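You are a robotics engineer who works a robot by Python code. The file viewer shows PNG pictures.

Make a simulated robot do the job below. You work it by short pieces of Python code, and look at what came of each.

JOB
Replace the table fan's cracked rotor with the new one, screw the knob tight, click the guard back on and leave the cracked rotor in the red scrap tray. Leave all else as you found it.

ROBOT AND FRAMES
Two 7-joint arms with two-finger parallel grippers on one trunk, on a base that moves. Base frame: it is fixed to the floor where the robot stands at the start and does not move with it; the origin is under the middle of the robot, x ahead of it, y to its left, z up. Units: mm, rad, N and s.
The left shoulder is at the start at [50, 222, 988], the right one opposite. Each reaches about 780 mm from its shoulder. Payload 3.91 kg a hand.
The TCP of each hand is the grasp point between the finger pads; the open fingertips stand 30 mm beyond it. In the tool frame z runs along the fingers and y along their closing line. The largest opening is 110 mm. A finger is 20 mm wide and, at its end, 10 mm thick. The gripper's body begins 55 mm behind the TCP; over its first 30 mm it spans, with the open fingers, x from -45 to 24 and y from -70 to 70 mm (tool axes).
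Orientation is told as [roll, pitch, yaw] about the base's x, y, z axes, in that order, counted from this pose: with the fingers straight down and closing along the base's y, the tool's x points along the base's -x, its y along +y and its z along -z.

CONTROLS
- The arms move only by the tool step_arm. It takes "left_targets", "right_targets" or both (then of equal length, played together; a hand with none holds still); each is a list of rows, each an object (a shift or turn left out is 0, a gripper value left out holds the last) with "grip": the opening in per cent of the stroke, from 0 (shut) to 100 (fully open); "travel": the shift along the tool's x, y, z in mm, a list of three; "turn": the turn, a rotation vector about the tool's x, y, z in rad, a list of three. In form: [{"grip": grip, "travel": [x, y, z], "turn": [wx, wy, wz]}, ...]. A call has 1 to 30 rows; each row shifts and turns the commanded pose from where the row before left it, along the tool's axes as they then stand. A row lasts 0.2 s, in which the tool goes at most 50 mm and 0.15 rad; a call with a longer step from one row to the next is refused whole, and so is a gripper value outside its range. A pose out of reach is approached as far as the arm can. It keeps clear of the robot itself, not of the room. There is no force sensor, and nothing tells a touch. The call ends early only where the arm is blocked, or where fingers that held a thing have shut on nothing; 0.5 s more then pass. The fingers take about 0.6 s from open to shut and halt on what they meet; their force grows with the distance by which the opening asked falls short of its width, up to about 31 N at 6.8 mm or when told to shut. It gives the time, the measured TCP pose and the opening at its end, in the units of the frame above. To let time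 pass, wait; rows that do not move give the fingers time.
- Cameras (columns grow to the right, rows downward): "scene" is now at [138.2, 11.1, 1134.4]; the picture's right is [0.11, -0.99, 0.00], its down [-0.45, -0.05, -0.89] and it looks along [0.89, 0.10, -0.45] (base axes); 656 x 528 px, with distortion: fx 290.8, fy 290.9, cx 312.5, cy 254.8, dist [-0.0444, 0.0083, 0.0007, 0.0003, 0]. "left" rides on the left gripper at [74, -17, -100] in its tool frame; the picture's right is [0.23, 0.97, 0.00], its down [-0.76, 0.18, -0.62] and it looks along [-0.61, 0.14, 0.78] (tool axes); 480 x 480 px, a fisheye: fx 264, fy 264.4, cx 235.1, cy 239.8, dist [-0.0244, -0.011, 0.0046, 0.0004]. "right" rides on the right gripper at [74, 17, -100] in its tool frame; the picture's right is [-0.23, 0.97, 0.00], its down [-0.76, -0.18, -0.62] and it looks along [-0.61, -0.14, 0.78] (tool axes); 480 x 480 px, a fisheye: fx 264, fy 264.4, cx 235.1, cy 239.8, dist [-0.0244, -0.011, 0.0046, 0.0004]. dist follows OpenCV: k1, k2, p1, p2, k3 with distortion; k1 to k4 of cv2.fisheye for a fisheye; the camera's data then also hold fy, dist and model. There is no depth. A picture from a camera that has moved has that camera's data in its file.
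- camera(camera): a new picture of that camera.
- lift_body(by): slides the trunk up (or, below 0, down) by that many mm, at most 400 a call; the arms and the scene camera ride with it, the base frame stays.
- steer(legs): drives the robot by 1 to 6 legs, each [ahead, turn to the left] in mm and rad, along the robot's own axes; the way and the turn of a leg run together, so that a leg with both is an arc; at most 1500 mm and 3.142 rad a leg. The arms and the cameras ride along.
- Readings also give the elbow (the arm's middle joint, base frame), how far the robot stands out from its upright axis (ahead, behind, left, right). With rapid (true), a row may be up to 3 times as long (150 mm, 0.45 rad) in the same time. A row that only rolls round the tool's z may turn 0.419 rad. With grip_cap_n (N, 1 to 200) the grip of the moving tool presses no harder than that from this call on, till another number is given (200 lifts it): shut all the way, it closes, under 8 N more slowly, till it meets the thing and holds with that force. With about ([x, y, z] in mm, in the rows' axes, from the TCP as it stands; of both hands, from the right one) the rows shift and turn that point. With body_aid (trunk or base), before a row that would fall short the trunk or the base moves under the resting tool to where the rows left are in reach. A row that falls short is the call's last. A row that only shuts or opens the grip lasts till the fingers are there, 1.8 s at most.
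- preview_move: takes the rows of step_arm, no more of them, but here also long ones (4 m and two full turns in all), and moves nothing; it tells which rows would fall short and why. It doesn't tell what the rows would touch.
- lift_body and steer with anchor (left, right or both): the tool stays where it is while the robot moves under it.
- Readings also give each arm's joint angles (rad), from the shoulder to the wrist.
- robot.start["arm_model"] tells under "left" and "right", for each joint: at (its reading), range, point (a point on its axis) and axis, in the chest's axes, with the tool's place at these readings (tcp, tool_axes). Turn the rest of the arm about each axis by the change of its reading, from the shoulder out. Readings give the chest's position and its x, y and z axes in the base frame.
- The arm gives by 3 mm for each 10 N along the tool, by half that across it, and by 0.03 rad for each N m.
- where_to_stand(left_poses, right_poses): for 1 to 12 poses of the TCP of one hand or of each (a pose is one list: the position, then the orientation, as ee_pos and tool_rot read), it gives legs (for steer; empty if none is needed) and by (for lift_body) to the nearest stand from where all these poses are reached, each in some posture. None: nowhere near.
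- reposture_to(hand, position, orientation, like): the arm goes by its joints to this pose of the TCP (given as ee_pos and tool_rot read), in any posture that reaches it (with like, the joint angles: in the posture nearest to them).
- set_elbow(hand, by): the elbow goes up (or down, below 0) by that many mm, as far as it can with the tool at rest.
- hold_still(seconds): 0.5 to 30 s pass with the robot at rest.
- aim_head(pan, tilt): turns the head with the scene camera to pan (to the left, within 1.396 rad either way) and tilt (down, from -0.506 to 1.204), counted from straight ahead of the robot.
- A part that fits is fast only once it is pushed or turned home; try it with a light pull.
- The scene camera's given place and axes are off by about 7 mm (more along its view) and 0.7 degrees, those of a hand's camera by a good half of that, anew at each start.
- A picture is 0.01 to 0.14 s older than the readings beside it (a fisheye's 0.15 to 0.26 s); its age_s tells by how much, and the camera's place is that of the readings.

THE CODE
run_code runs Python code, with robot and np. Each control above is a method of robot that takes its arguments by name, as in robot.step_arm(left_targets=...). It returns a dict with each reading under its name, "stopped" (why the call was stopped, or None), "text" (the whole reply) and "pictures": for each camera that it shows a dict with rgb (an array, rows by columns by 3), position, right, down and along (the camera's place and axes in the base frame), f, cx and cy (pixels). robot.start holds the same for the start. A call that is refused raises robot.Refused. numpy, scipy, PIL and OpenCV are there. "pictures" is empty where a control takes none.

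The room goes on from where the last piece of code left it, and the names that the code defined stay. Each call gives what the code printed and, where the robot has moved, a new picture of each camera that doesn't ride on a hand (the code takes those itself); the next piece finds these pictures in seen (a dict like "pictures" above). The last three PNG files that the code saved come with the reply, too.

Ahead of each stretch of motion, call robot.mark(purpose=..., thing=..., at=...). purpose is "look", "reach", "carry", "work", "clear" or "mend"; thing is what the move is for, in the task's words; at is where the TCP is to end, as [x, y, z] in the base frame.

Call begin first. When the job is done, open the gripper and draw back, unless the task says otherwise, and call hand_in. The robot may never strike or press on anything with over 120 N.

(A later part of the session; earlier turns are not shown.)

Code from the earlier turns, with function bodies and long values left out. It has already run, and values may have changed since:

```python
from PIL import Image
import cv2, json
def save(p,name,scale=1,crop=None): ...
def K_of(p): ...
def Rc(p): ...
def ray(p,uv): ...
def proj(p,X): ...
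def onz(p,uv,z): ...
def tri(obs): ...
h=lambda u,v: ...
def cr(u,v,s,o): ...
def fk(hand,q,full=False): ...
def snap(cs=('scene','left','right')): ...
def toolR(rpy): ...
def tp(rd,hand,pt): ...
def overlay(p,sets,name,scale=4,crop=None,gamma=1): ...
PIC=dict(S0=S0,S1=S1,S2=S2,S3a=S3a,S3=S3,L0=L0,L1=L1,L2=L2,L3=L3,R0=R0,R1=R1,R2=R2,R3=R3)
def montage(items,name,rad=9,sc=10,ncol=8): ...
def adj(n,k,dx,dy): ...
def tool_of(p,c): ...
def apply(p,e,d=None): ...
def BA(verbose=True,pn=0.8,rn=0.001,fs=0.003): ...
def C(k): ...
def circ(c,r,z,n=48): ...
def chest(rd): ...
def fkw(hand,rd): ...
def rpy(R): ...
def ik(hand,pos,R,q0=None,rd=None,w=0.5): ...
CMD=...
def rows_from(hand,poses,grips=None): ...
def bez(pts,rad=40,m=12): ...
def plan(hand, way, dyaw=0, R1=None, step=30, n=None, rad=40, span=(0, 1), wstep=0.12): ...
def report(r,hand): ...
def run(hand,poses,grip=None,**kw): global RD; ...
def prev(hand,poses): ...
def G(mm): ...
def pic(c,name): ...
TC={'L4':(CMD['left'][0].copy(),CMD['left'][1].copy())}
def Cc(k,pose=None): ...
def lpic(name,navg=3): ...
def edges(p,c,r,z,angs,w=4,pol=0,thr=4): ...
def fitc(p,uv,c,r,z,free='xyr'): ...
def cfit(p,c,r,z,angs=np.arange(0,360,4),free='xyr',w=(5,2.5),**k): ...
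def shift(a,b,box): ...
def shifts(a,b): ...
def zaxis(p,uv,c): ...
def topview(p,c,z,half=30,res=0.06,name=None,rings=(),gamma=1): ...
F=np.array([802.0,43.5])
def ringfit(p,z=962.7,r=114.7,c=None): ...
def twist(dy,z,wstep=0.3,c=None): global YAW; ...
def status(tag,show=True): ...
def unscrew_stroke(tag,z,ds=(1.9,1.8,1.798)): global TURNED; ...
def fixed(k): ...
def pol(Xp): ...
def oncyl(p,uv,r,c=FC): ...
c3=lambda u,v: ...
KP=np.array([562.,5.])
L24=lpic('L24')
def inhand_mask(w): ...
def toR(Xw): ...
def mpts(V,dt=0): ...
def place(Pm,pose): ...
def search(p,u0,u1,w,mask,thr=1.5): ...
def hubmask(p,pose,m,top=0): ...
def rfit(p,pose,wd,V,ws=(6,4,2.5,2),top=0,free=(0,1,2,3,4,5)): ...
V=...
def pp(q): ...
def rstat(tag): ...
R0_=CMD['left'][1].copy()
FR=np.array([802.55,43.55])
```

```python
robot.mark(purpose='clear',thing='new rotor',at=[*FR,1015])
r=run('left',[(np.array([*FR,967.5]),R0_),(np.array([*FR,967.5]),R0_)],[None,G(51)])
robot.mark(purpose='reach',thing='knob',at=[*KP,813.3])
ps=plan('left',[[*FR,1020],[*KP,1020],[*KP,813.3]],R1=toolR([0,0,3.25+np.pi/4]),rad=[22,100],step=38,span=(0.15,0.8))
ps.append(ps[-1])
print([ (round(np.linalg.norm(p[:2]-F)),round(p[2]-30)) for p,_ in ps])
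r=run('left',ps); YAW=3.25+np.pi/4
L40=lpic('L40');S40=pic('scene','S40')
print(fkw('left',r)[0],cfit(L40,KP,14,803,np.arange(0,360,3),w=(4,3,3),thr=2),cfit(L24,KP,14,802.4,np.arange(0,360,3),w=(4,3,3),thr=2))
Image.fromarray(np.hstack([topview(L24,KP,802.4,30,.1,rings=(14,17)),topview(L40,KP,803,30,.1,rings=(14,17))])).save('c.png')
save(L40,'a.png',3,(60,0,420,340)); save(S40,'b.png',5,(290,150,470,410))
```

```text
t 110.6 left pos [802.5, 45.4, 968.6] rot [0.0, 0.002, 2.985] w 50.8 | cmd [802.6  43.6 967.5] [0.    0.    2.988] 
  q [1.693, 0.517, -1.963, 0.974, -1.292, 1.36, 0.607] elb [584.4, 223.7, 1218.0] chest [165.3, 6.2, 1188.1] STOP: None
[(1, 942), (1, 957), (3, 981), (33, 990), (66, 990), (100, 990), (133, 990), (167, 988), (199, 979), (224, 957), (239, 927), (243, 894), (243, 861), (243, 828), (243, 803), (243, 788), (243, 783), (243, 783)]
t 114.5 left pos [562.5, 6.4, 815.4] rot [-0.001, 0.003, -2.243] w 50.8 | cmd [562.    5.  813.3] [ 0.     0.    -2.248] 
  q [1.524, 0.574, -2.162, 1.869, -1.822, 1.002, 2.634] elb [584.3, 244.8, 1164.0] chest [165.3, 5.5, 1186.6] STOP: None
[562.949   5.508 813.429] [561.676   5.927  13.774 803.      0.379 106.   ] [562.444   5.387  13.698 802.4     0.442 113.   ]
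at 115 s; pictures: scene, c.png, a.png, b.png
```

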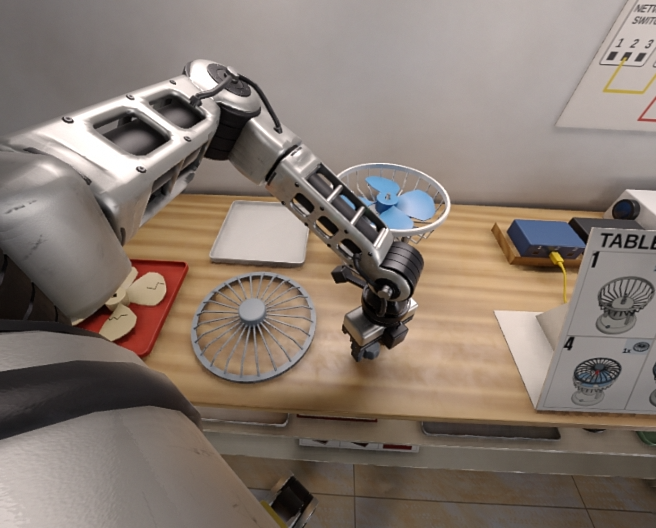

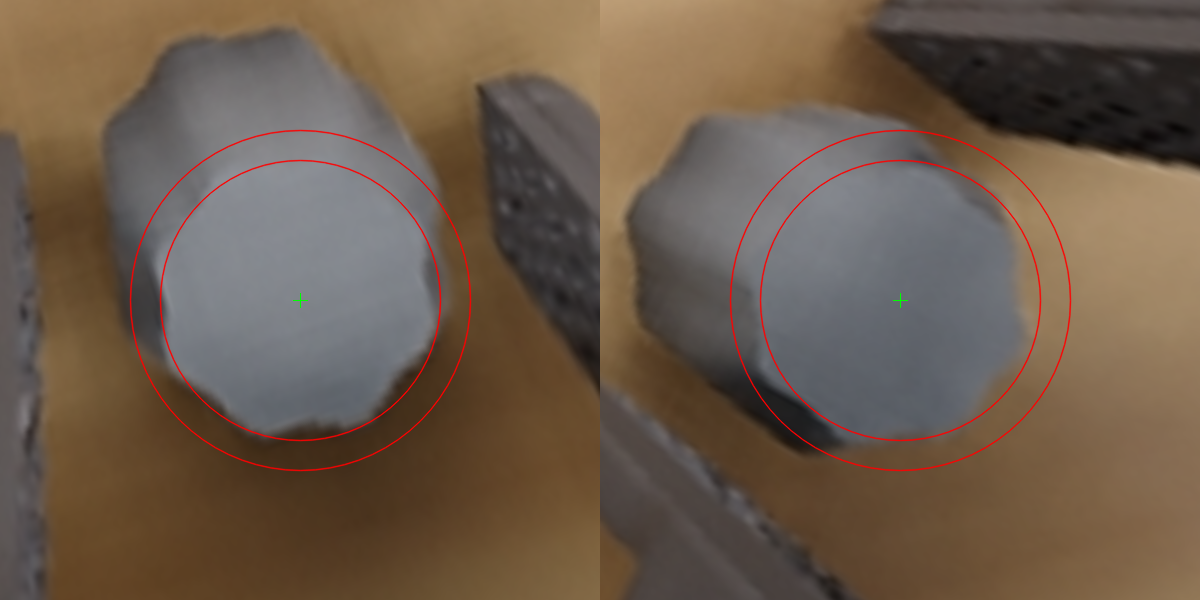

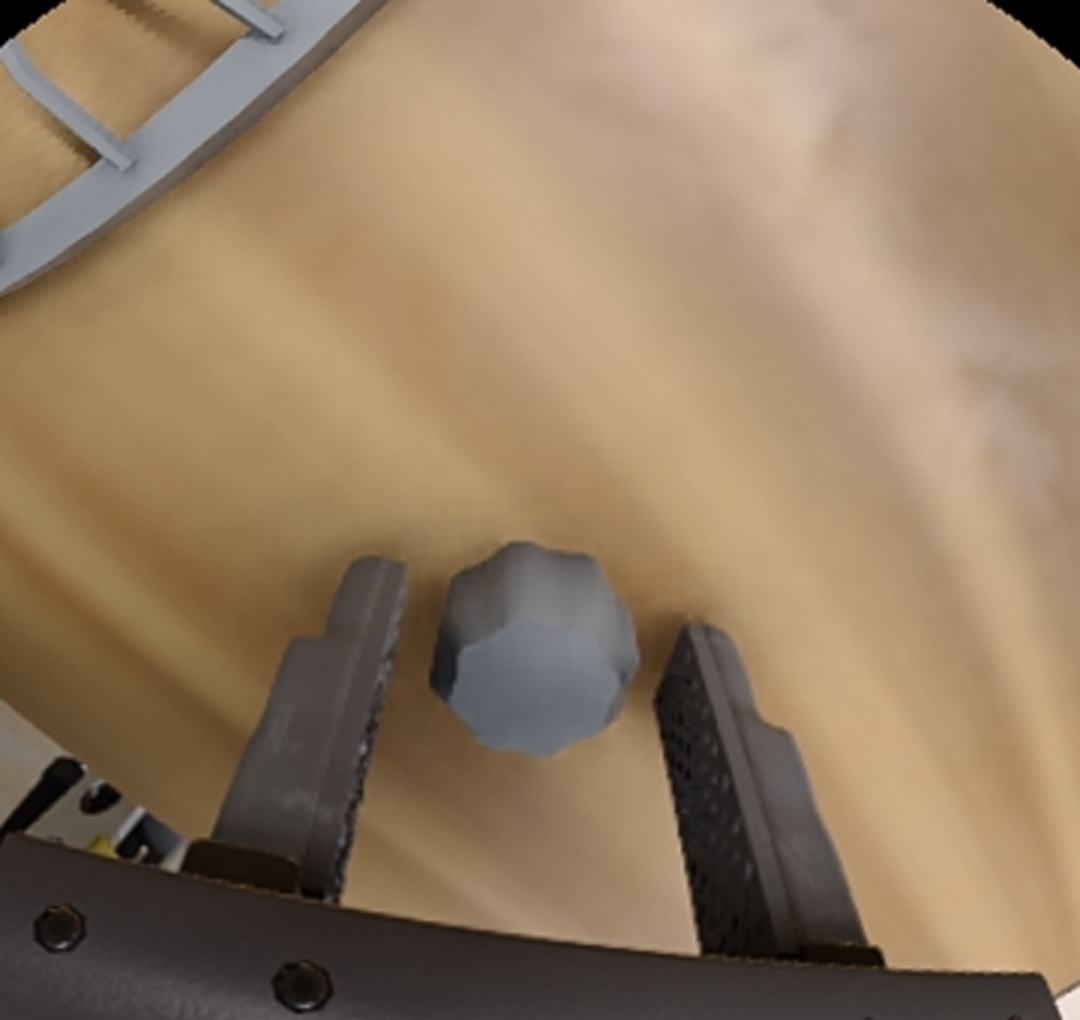

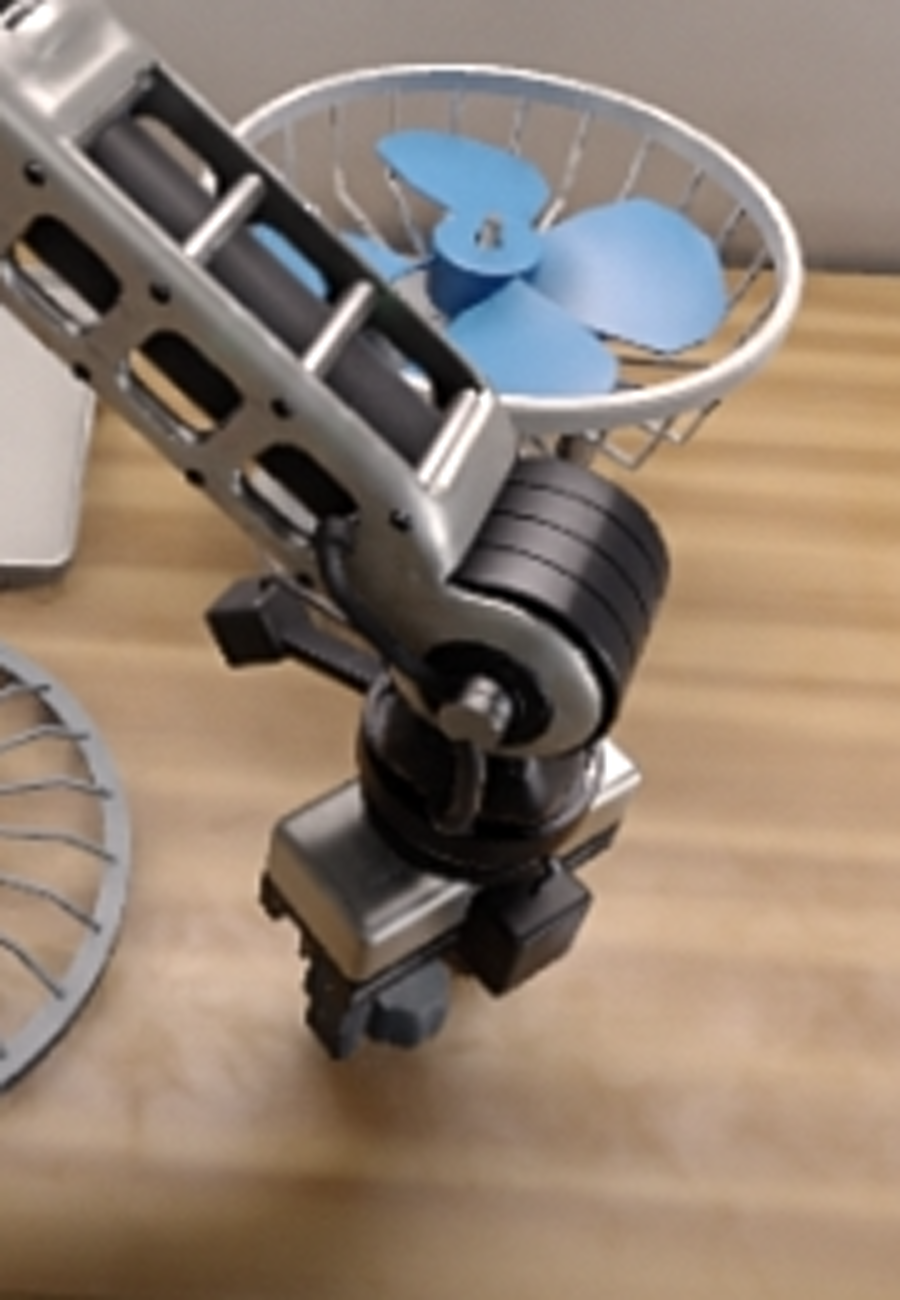

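```python
r=run('left',[tuple(CMD['left'])],0)
L41=lpic('L41')
if 31<r['left_grip_width']<36:
    robot.mark(purpose='carry',thing='knob',at=[*F,986])
    ps=plan('left',[[*KP,1026],[*F,1022],[*F,999]],R1=toolR([0,0,5.2]),rad=[100,21],step=36,span=(0.25,0.97))
    ps.append(ps[-1])
    print([ (round(np.linalg.norm(p[:2]-F)),round(p[2]-33)) for p,_ in ps])
    txt=robot.preview_move(left_targets=rows_from('left',ps))['text'];print(txt)
    if 'every row is in reach' in txt:
        r=run('left',ps); YAW=5.2
        o=status('42')
        Image.fromarray(np.hstack([cv2.resize(PIC[k]['rgb'][170:265,195:285],None,fx=5,fy=5,interpolation=cv2.INTER_CUBIC) for k in ('L21_2','L41','L42')])).save('a.png')
        for k in ('L15','L21_2','L23','L41','L42'):
            t=TC[k][0]; f_=cfit(Cc(k),t[:2],13.8,t[2]-11,np.arange(0,360,3),w=(4,3,3),thr=2); print(k,TC[k][1].T@(np.r_[f_[:2],0]-np.r_[t[:2],0]),f_[2])
```

```text
t 115.5 left pos [562.7, 6.4, 815.2] rot [-0.001, 0.003, -2.243] w 33.5 | cmd [562.    5.  813.3] [ 0.     0.    -2.248] 
  q [1.524, 0.574, -2.164, 1.868, -1.822, 1.0, 2.634] elb [584.3, 244.8, 1164.0] chest [165.4, 5.5, 1186.6] STOP: None
[(243, 785), (243, 799), (243, 822), (243, 853), (243, 885), (241, 917), (232, 947), (213, 972), (185, 986), (153, 991), (122, 991), (90, 990), (58, 990), (27, 989), (5, 984), (0, 971), (0, 966), (0, 966)]
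every row is in reach
t 119.4 left pos [802.0, 44.7, 998.7] rot [0.0, -0.004, -1.082] w 33.5 | cmd [802.   43.5 999. ] [ 0.     0.    -1.083] 
  q [1.752, 0.524, -1.96, 0.988, -1.271, 1.412, 2.824] elb [580.9, 228.3, 1229.0] chest [165.5, 5.5, 1187.0] STOP: None
42 yaw 5.20 ring [802.918  43.274 114.7   962.41    0.112 141.   ] actual z 999.29 lag -0.29
{'button': array([ 0.11, -0.15]), 'base': array([ 0.05, -0.11]), 'rim': array([-0.05,  0.12]), 'card': array([ 0.17, -0.12]), 'tray': array([ 0.01, -0.25])}
L15 [-0.384 -0.077  0.   ] 14.016228558977172
L21_2 [-0.103 -0.157  0.   ] 13.962094997698037
L23 [-1.205 -0.15   0.   ] 14.071438231231147
L41 [-0.285 -0.434  0.   ] 13.892515804120197
L42 [-0.169 -0.355  0.   ] 13.698152417510702
at 119 s; pictures: scene, b.png, c.png, a.png
```

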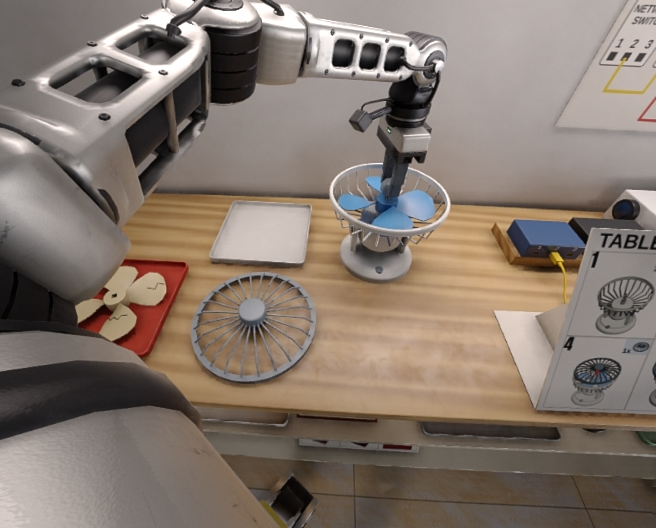

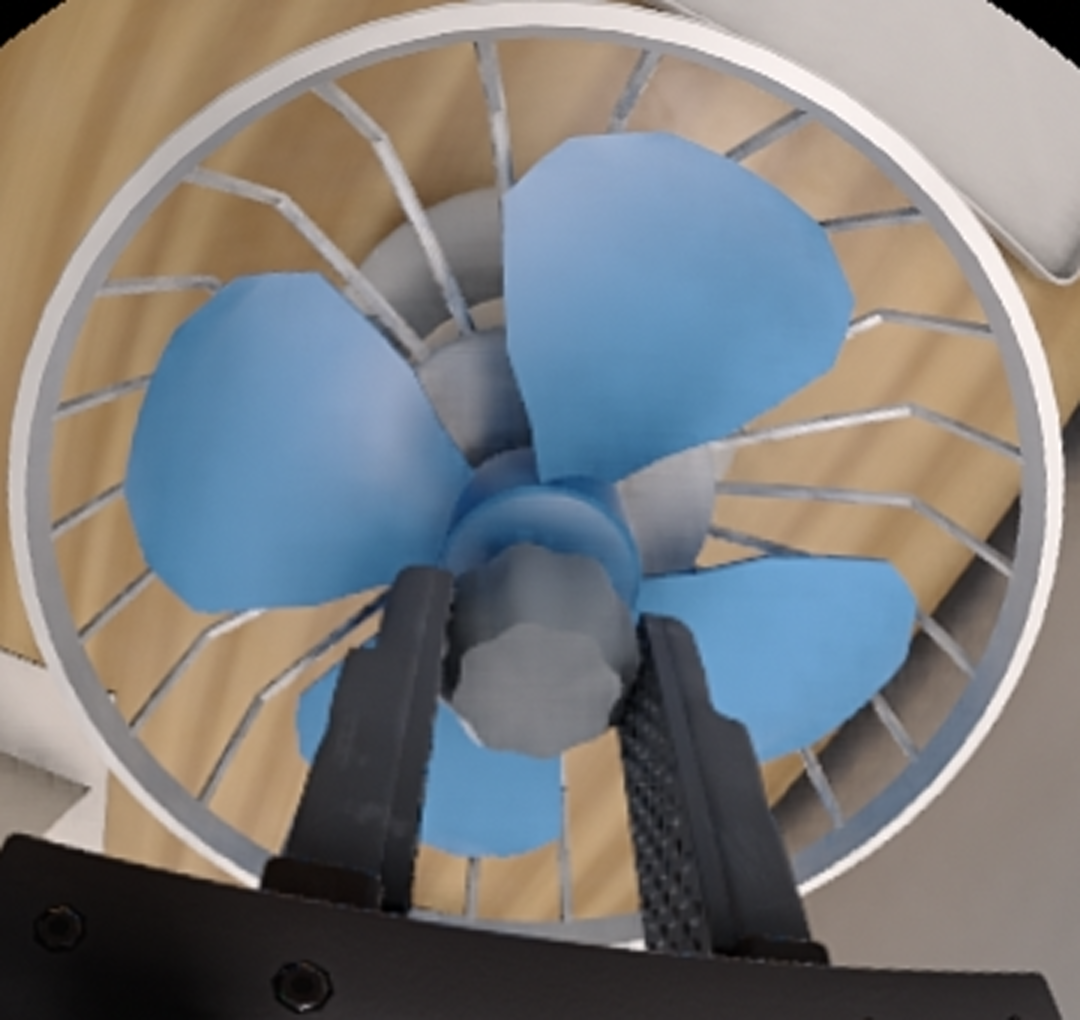

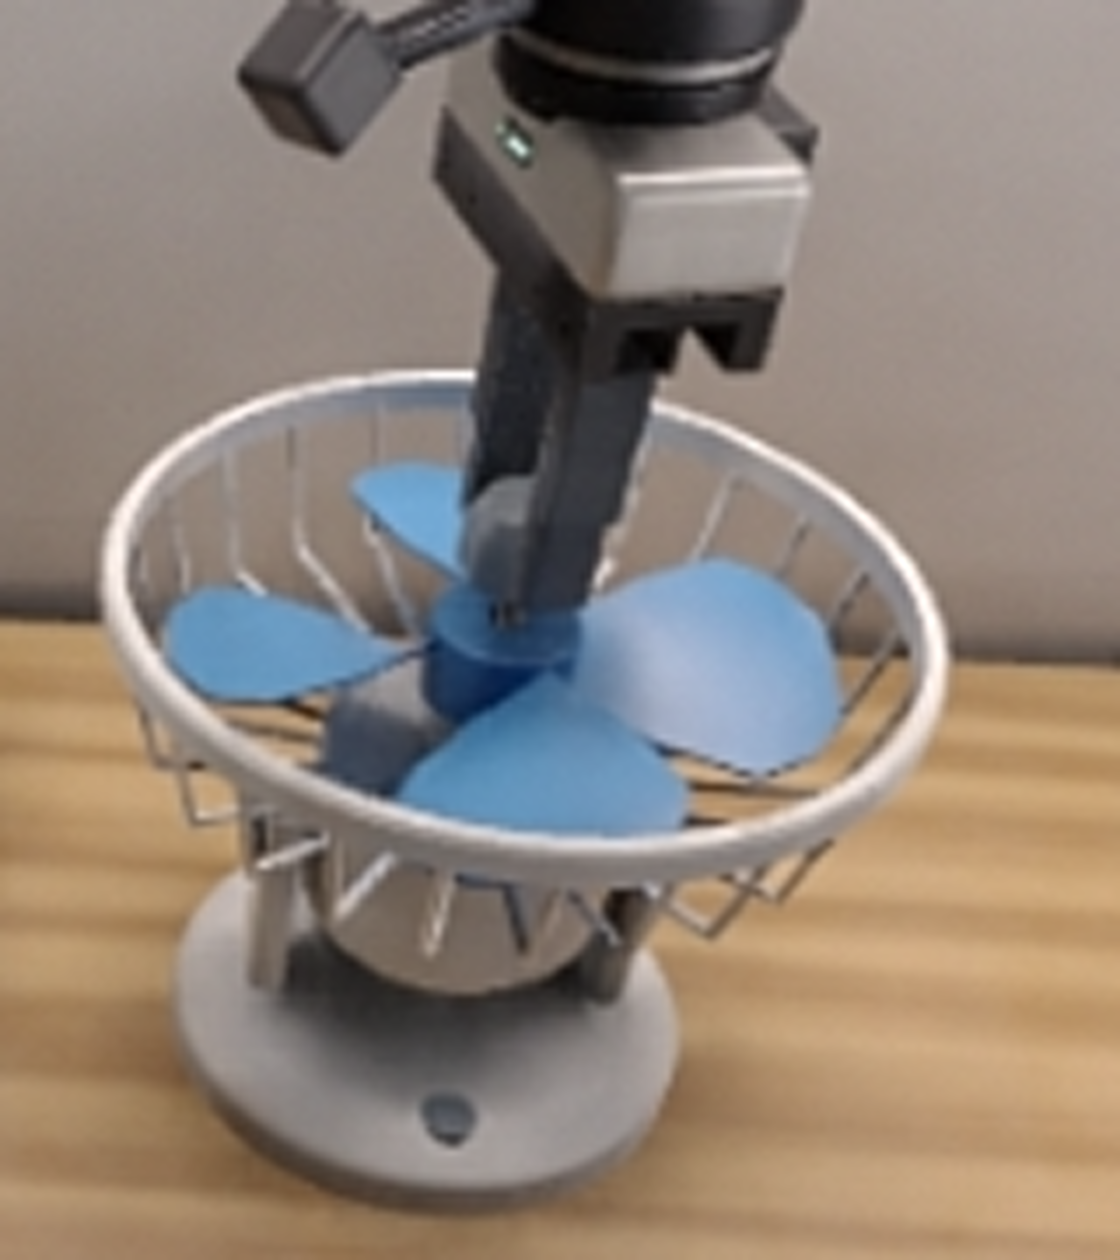

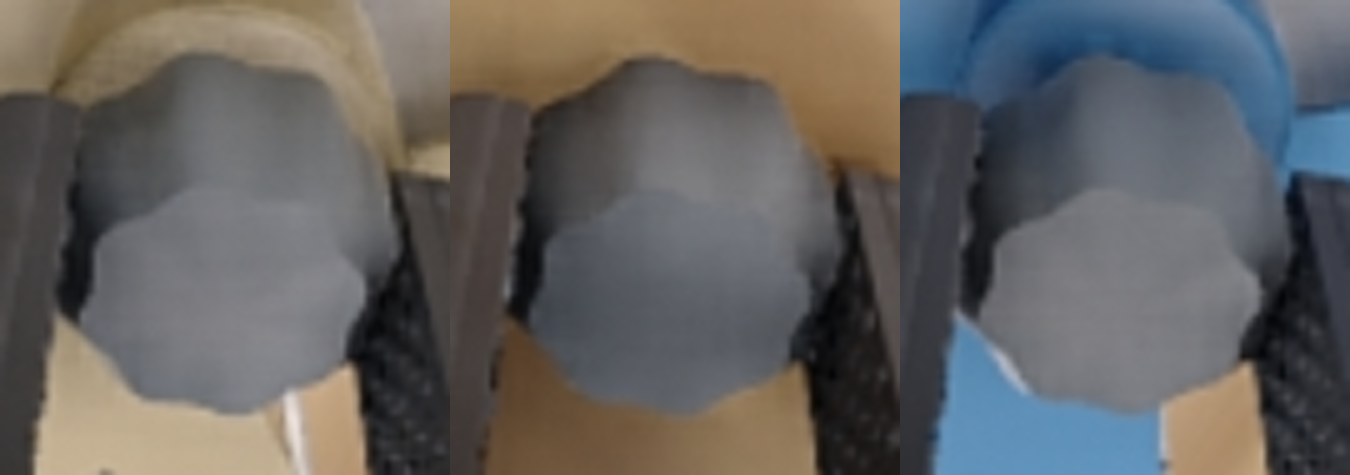

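```python
F=np.array([802.5,43.5]); R0_=CMD['left'][1].copy()
r=run('left',[(np.array([*F,z]),R0_) for z in (997,994,991,988,986,984.3,984.3)])
o=status('43')
Image.fromarray(np.hstack([cv2.resize(PIC[k]['rgb'][160:265,195:285],None,fx=5,fy=5,interpolation=cv2.INTER_CUBIC) for k in ('L21_2','L42','L43')])).save('a.png')
```

```text
t 120.9 left pos [802.1, 45.3, 988.9] rot [0.0, 0.001, -1.085] w 33.5 | cmd [802.5  43.5 984.3] [ 0.     0.    -1.083] 
  q [1.73, 0.52, -1.963, 0.979, -1.278, 1.396, 2.82] elb [584.5, 228.7, 1223.8] chest [164.9, 5.7, 1187.1] STOP: None
43 yaw 5.20 ring [803.448  42.087 114.7   959.685   0.087 129.   ] actual z 987.31 lag -3.01
{'button': array([ 0.2 , -0.09]), 'base': array([ 0.1 , -0.05]), 'rim': array([0.02, 0.24]), 'card': array([-0.05, -0.14]), 'tray': array([ 0.31, -0.25])}
at 121 s; pictures: scene, b.png, c.png, a.png
```

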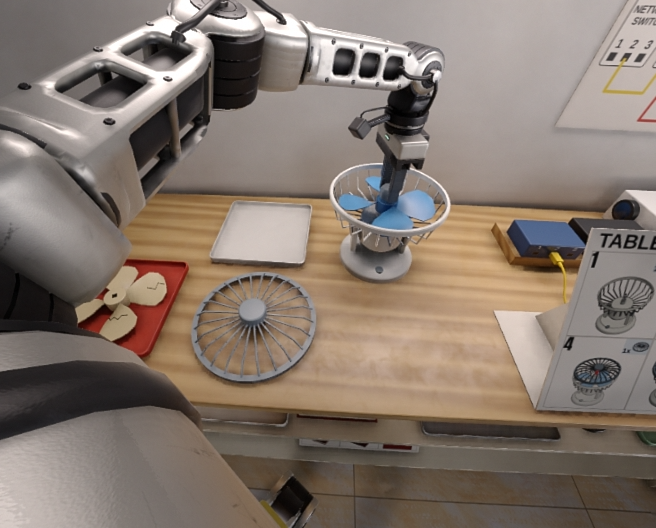

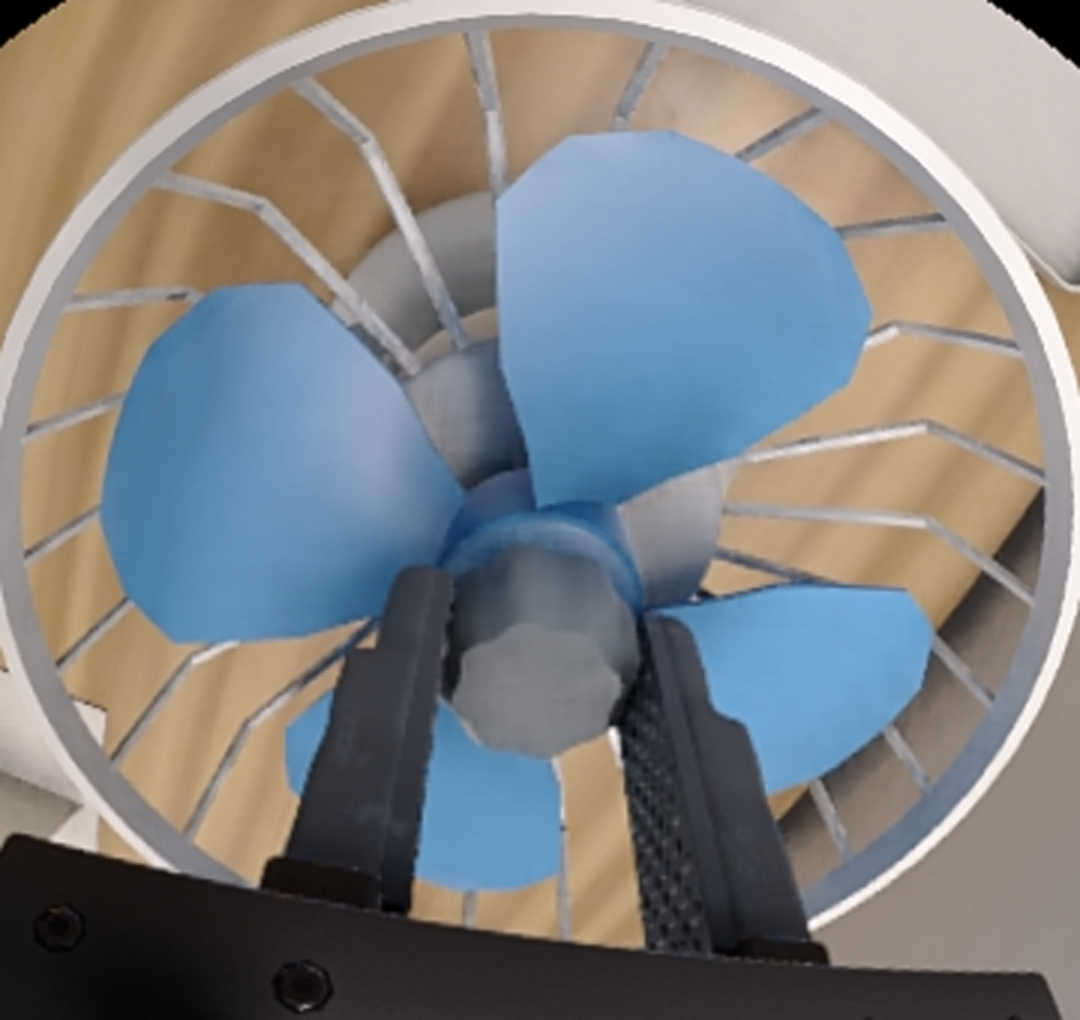

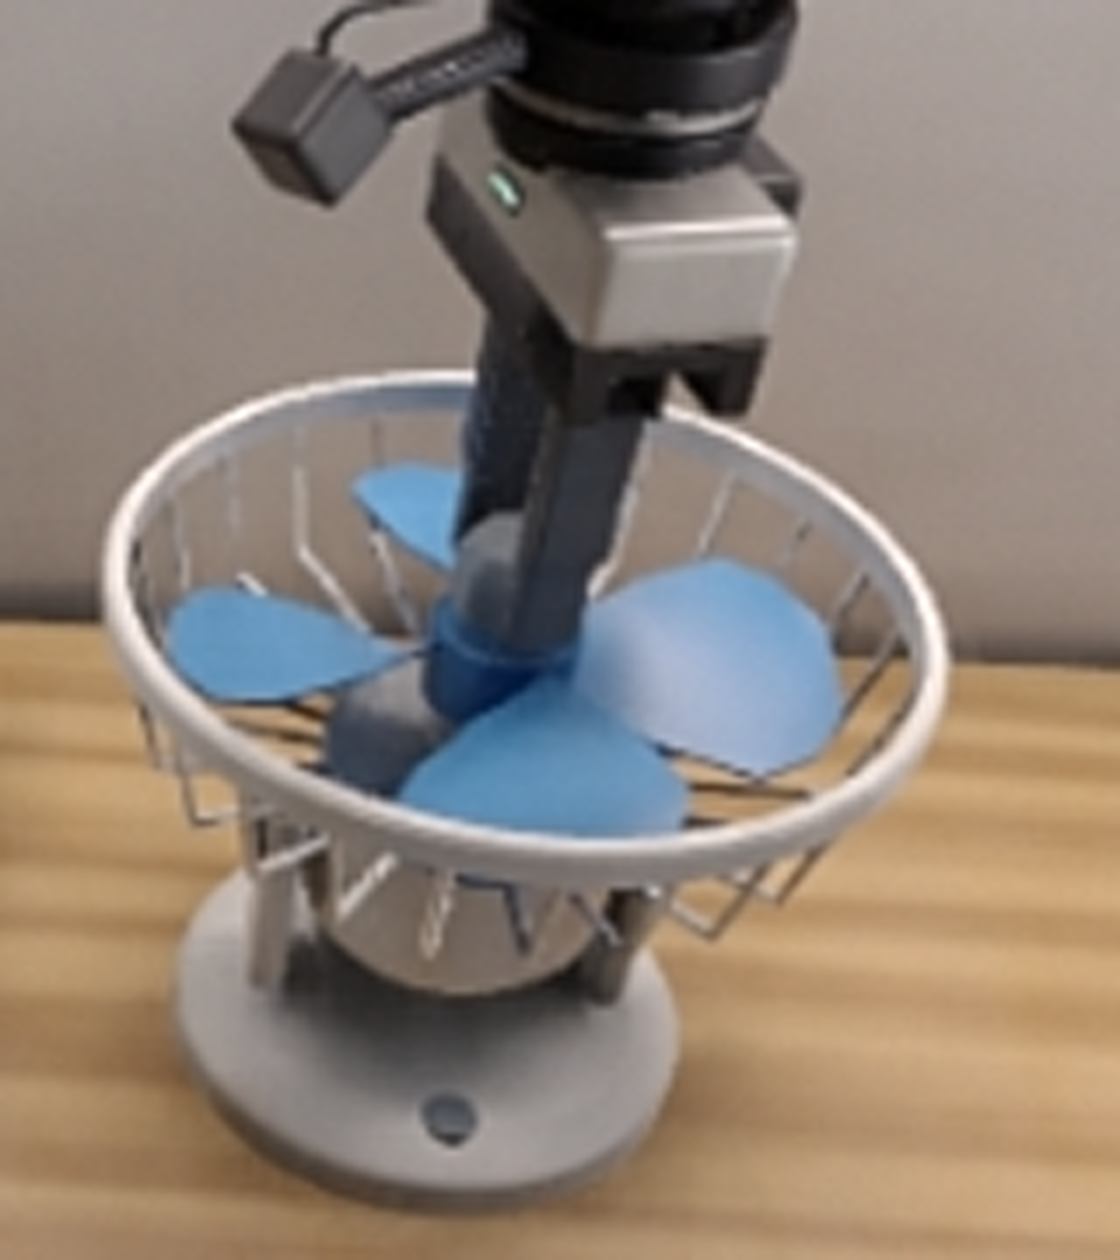

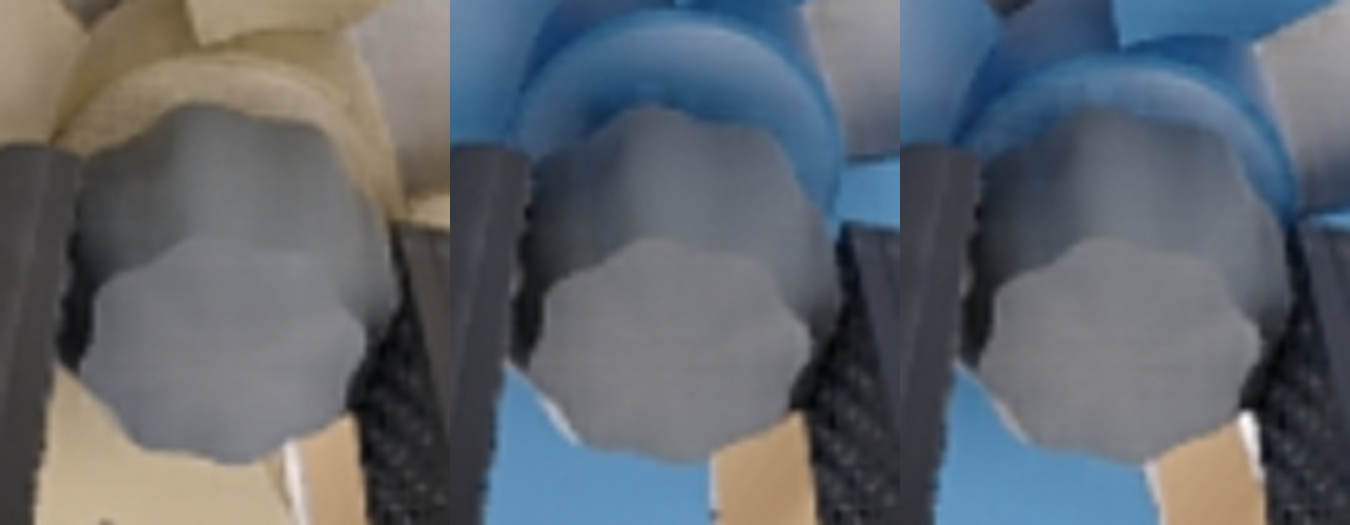

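```python
F=np.array([802.15,43.5])
robot.mark(purpose='work',thing='knob',at=[*F,981])
def screw(d,z,ecc=0,wstep=0.4):
    global YAW
    ps=plan('left',[[*CMD['left'][0][:2],z]],dyaw=d,wstep=wstep)
    e0=CMD['left'][0][:2]-(F+ecc*CMD['left'][1][:2,0])
    ps=[(np.r_[F+ecc*R[:2,0]+e0*max(0,1-(i+1)/2),p[2]],R) for i,(p,R) in enumerate(ps)]
    r=run('left',ps); YAW+=d; return r
SCREWED=0
r=screw(-2.0,984.3,1.2,0.3); SCREWED+=2; o=status('44')
za=CMD['left'][0][2]-(o[3]-962.7)
if 986.2<za<987.1:
    r=screw(-3.55,984.0,1.2); SCREWED+=3.55; o=status('45')
```

```text
t 123.0 left pos [803.3, 44.5, 987.2] rot [0.0, 0.001, -3.08] w 33.5 | cmd [803.3  43.6 984.3] [ 0.     0.    -3.083] 
  q [1.677, 0.527, -1.855, 0.967, -1.365, 1.435, 0.829] elb [584.2, 229.6, 1209.5] chest [164.5, 6.2, 1190.1] STOP: None
44 yaw 3.20 ring [801.855  43.449 114.7   960.083   0.153 133.   ] actual z 986.92 lag -2.62
{'button': array([-0.13,  0.42]), 'base': array([-0.12,  0.42]), 'rim': array([-0.36,  1.03]), 'card': array([-0.87,  0.43]), 'tray': array([-0.13,  0.28])}
t 125.8 left pos [800.4, 44.4, 986.8] rot [-0.003, -0.002, -0.357] w 33.5 | cmd [801.   43.9 984. ] [ 0.    0.   -0.35] 
  q [1.62, 0.552, -1.719, 0.991, -1.468, 1.489, -2.71] elb [582.8, 235.4, 1198.6] chest [164.3, 5.4, 1186.5] STOP: None
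45 yaw -0.35 ring [802.662  43.519 114.7   960.568   0.107 133.   ] actual z 986.13 lag -2.13
{'button': array([ 0.1 , -0.09]), 'base': array([ 0.04, -0.05]), 'rim': array([-0.05,  0.31]), 'card': array([ 0.05, -0.06]), 'tray': array([ 0.13, -0.19])}
at 126 s; pictures: scene, b.png, c.png
```

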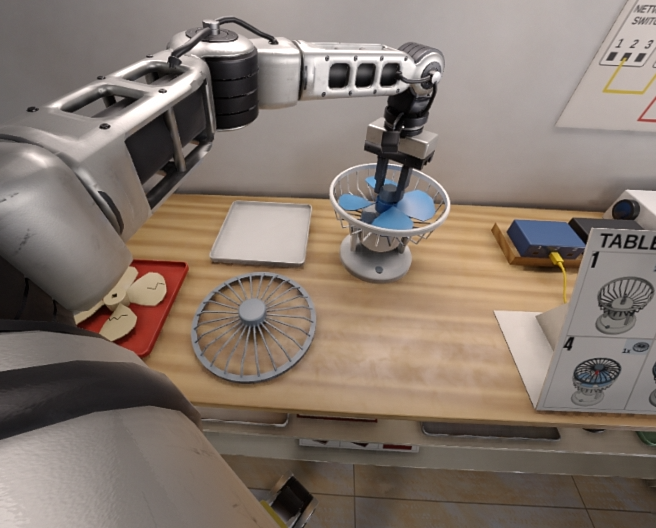

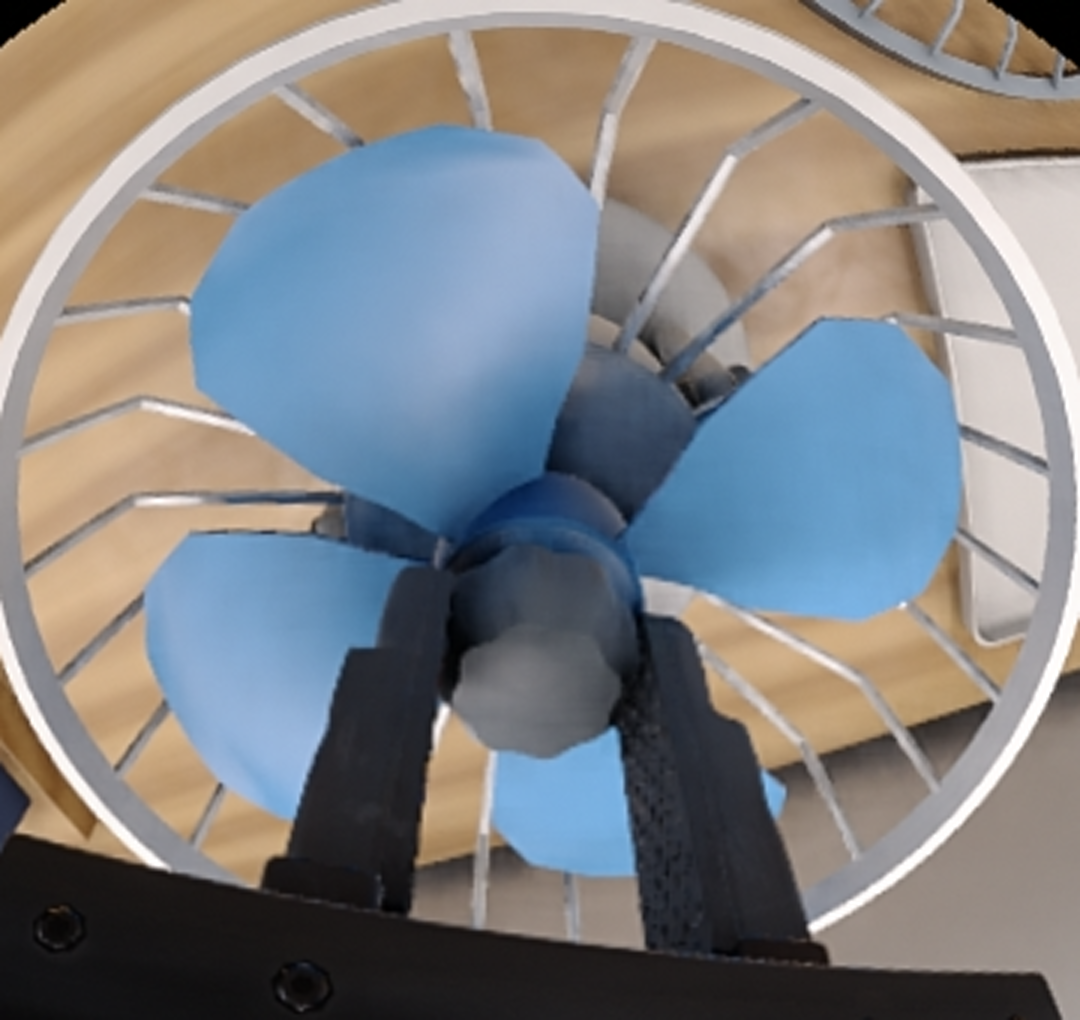

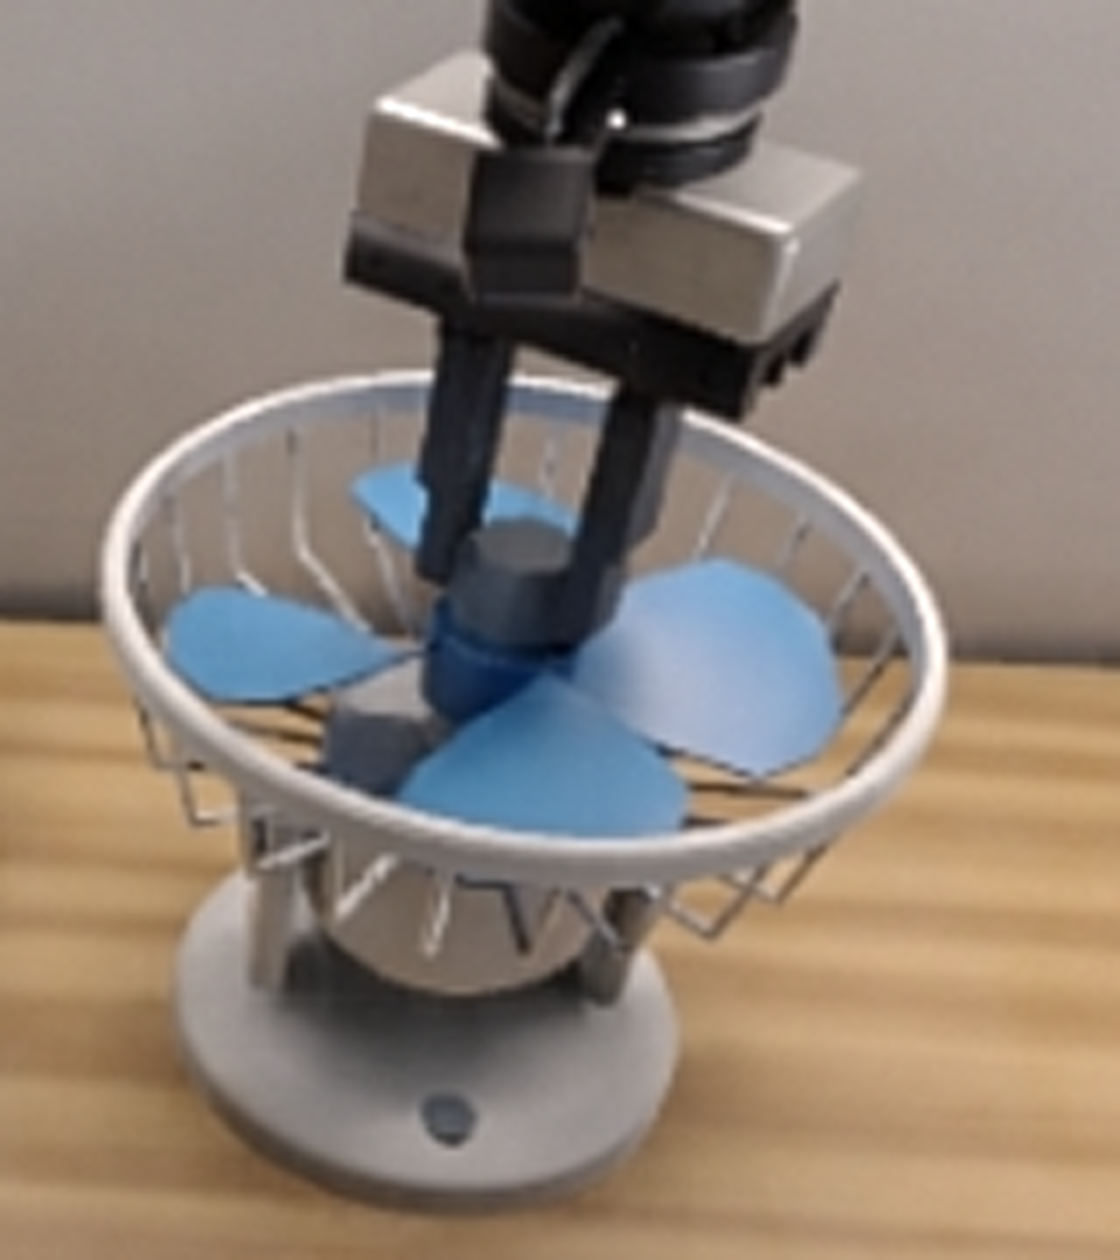

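```python
def rewind(tag,nfl=7):
    z=981.2+(25.13-SCREWED)*0.199
    run('left',[tuple(CMD['left'])],G(46))
    screw(nfl*np.pi/4,z,0,0.41)
    r=run('left',[tuple(CMD['left'])],0); o=status(tag,False)
    return r,CMD['left'][0][2]-(o[3]-962.7)
for k in range(3):
    r,za=rewind('46_%d'%k)
    if not 32.5<r['left_grip_width']<34.5: break
    d=7*np.pi/4
    r=screw(-d,CMD['left'][0][2]-0.199*d); SCREWED+=d; o=status('47_%d'%k)
    zb=CMD['left'][0][2]-(o[3]-962.7); print('SCREWED',SCREWED,'sank',za-zb)
    if abs(za-zb-0.199*d)>0.2 or r['stopped']: break
```

```text
t 126.3 left pos [800.4, 44.3, 985.5] rot [-0.002, -0.001, -0.349] w 46.5 | cmd [801.   43.9 984. ] [ 0.    0.   -0.35] 
  q [1.618, 0.552, -1.721, 0.991, -1.468, 1.487, -2.702] elb [583.9, 235.2, 1194.9] chest [164.4, 5.4, 1186.5] STOP: None
t 130.1 left pos [801.9, 43.8, 986.7] rot [0.005, -0.002, -1.133] w 46.5 | cmd [802.2  43.5 985.1] [ 0.     0.    -1.135] 
  q [1.73, 0.522, -1.963, 0.988, -1.285, 1.388, 2.777] elb [585.0, 230.7, 1226.1] chest [164.5, 5.4, 1186.8] STOP: None
t 130.6 left pos [801.7, 43.6, 986.7] rot [0.005, -0.002, -1.133] w 33.5 | cmd [802.2  43.5 985.1] [ 0.     0.    -1.135] 
  q [1.73, 0.522, -1.963, 0.988, -1.285, 1.388, 2.779] elb [585.0, 230.7, 1226.1] chest [164.4, 5.4, 1186.8] STOP: None
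46_0 yaw 5.15 ring [801.953  42.886 114.7   961.721   0.121 128.   ] actual z 986.08 lag -0.98
{'button': array([ 0.01, -0.03]), 'base': array([-0.  ,  0.02]), 'rim': array([-0.23,  0.36]), 'card': array([-0.13,  0.03]), 'tray': array([-0.03, -0.14])}
t 134.5 left pos [802.2, 43.8, 985.9] rot [0.0, 0.002, -0.347] w 33.5 | cmd [802.2  43.5 984. ] [ 0.    0.   -0.35] 
  q [1.62, 0.543, -1.728, 0.977, -1.461, 1.489, -2.707] elb [586.1, 235.2, 1197.8] chest [164.5, 5.4, 1186.2] STOP: None
47_0 yaw -0.35 ring [802.864  43.175 114.7   961.803   0.112 132.   ] actual z 984.90 lag -0.90
{'button': array([ 0.06, -0.19]), 'base': array([ 0.05, -0.12]), 'rim': array([0.01, 0.13]), 'card': array([ 0.22, -0.15]), 'tray': array([ 0.08, -0.29])}
SCREWED 11.047787143782138 sank 1.1768444925445465
t 135.0 left pos [802.2, 44.0, 985.9] rot [0.0, 0.002, -0.347] w 46.4 | cmd [802.2  43.5 984. ] [ 0.    0.   -0.35] 
  q [1.62, 0.543, -1.728, 0.977, -1.461, 1.489, -2.707] elb [585.3, 233.0, 1199.1] chest [164.5, 5.4, 1186.2] STOP: None
t 138.9 left pos [801.4, 46.5, 985.2] rot [0.0, -0.002, -1.132] w 46.4 | cmd [802.2  43.5 984. ] [ 0.     0.    -1.135] 
  q [1.721, 0.524, -1.958, 0.983, -1.283, 1.388, 2.772] elb [583.2, 230.3, 1221.8] chest [163.8, 5.8, 1188.2] STOP: None
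t 139.4 left pos [801.4, 46.3, 985.4] rot [0.002, -0.002, -1.132] w 33.5 | cmd [802.2  43.5 984. ] [ 0.     0.    -1.135] 
  q [1.723, 0.524, -1.958, 0.984, -1.285, 1.386, 2.775] elb [583.2, 230.3, 1221.8] chest [163.8, 5.8, 1188.2] STOP: None
46_1 yaw 5.15 ring [802.403  42.953 114.7   961.624   0.107 130.   ] actual z 985.08 lag -1.08
{'button': array([-0.12,  0.34]), 'base': array([-0.13,  0.32]), 'rim': array([-0.35,  0.9 ]), 'card': array([-0.62,  0.44]), 'tray': array([-0.31,  0.2 ])}
t 143.3 left pos [802.0, 43.9, 984.8] rot [-0.002, -0.001, -0.352] w 33.5 | cmd [802.2  43.5 982.9] [ 0.    0.   -0.35] 
  q [1.614, 0.548, -1.719, 0.984, -1.47, 1.484, -2.707] elb [584.2, 231.8, 1198.0] chest [164.3, 7.5, 1188.6] STOP: None
47_1 yaw -0.35 ring [802.953  43.364 114.7   961.682   0.108 131.   ] actual z 983.93 lag -1.02
{'button': array([-0.06,  0.02]), 'base': array([-0.04,  0.08]), 'rim': array([-0.18,  0.47]), 'card': array([-0.21,  0.08]), 'tray': array([-0.1, -0.1])}
SCREWED 16.545574287564275 sank 1.1523426226506217
t 144.3 left pos [801.6, 44.7, 983.3] rot [0.0, -0.001, -0.352] w 46.4 | cmd [802.2  43.5 982.9] [ 0.    0.   -0.35] 
  q [1.613, 0.548, -1.721, 0.986, -1.47, 1.484, -2.707] elb [586.8, 234.0, 1196.6] chest [164.5, 7.5, 1188.5] STOP: None
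t 148.1 left pos [801.8, 44.2, 983.3] rot [0.003, 0.004, -1.133] w 46.4 | cmd [802.2  43.5 982.9] [ 0.     0.    -1.135] 
  q [1.716, 0.52, -1.95, 0.983, -1.295, 1.391, 2.779] elb [585.4, 229.0, 1220.7] chest [165.5, 5.4, 1190.2] STOP: None
t 148.6 left pos [802.1, 44.3, 983.4] rot [0.002, 0.001, -1.137] w 33.4 | cmd [802.2  43.5 982.9] [ 0.     0.    -1.135] 
  q [1.716, 0.52, -1.95, 0.981, -1.297, 1.391, 2.775] elb [585.4, 229.0, 1220.7] chest [165.5, 5.4, 1190.2] STOP: None
46_2 yaw 5.15 ring [802.087  42.921 114.7   962.143   0.12  128.   ] actual z 983.47 lag -0.56
{'button': array([-0.15,  0.28]), 'base': array([-0.13,  0.28]), 'rim': array([-0.28,  0.78]), 'card': array([-0.5 ,  0.36]), 'tray': array([-0.27,  0.14])}
t 152.5 left pos [802.0, 44.7, 981.6] rot [0.002, 0.002, -0.348] w 33.4 | cmd [802.2  43.5 981.8] [ 0.    0.   -0.35] 
  q [1.606, 0.543, -1.714, 0.977, -1.477, 1.485, -2.705] elb [581.2, 232.4, 1196.0] chest [165.4, 6.3, 1188.3] STOP: None
47_2 yaw -0.35 ring [802.653  43.255 114.7   962.179   0.115 129.   ] actual z 982.34 lag -0.52
{'button': array([-0.2 ,  0.46]), 'base': array([-0.2 ,  0.46]), 'rim': array([-0.34,  1.08]), 'card': array([-0.87,  0.55]), 'tray': array([-0.23,  0.35])}
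SCREWED 22.043361431346412 sank 1.130471167076621
at 152 s; pictures: scene, b.png, c.png
```

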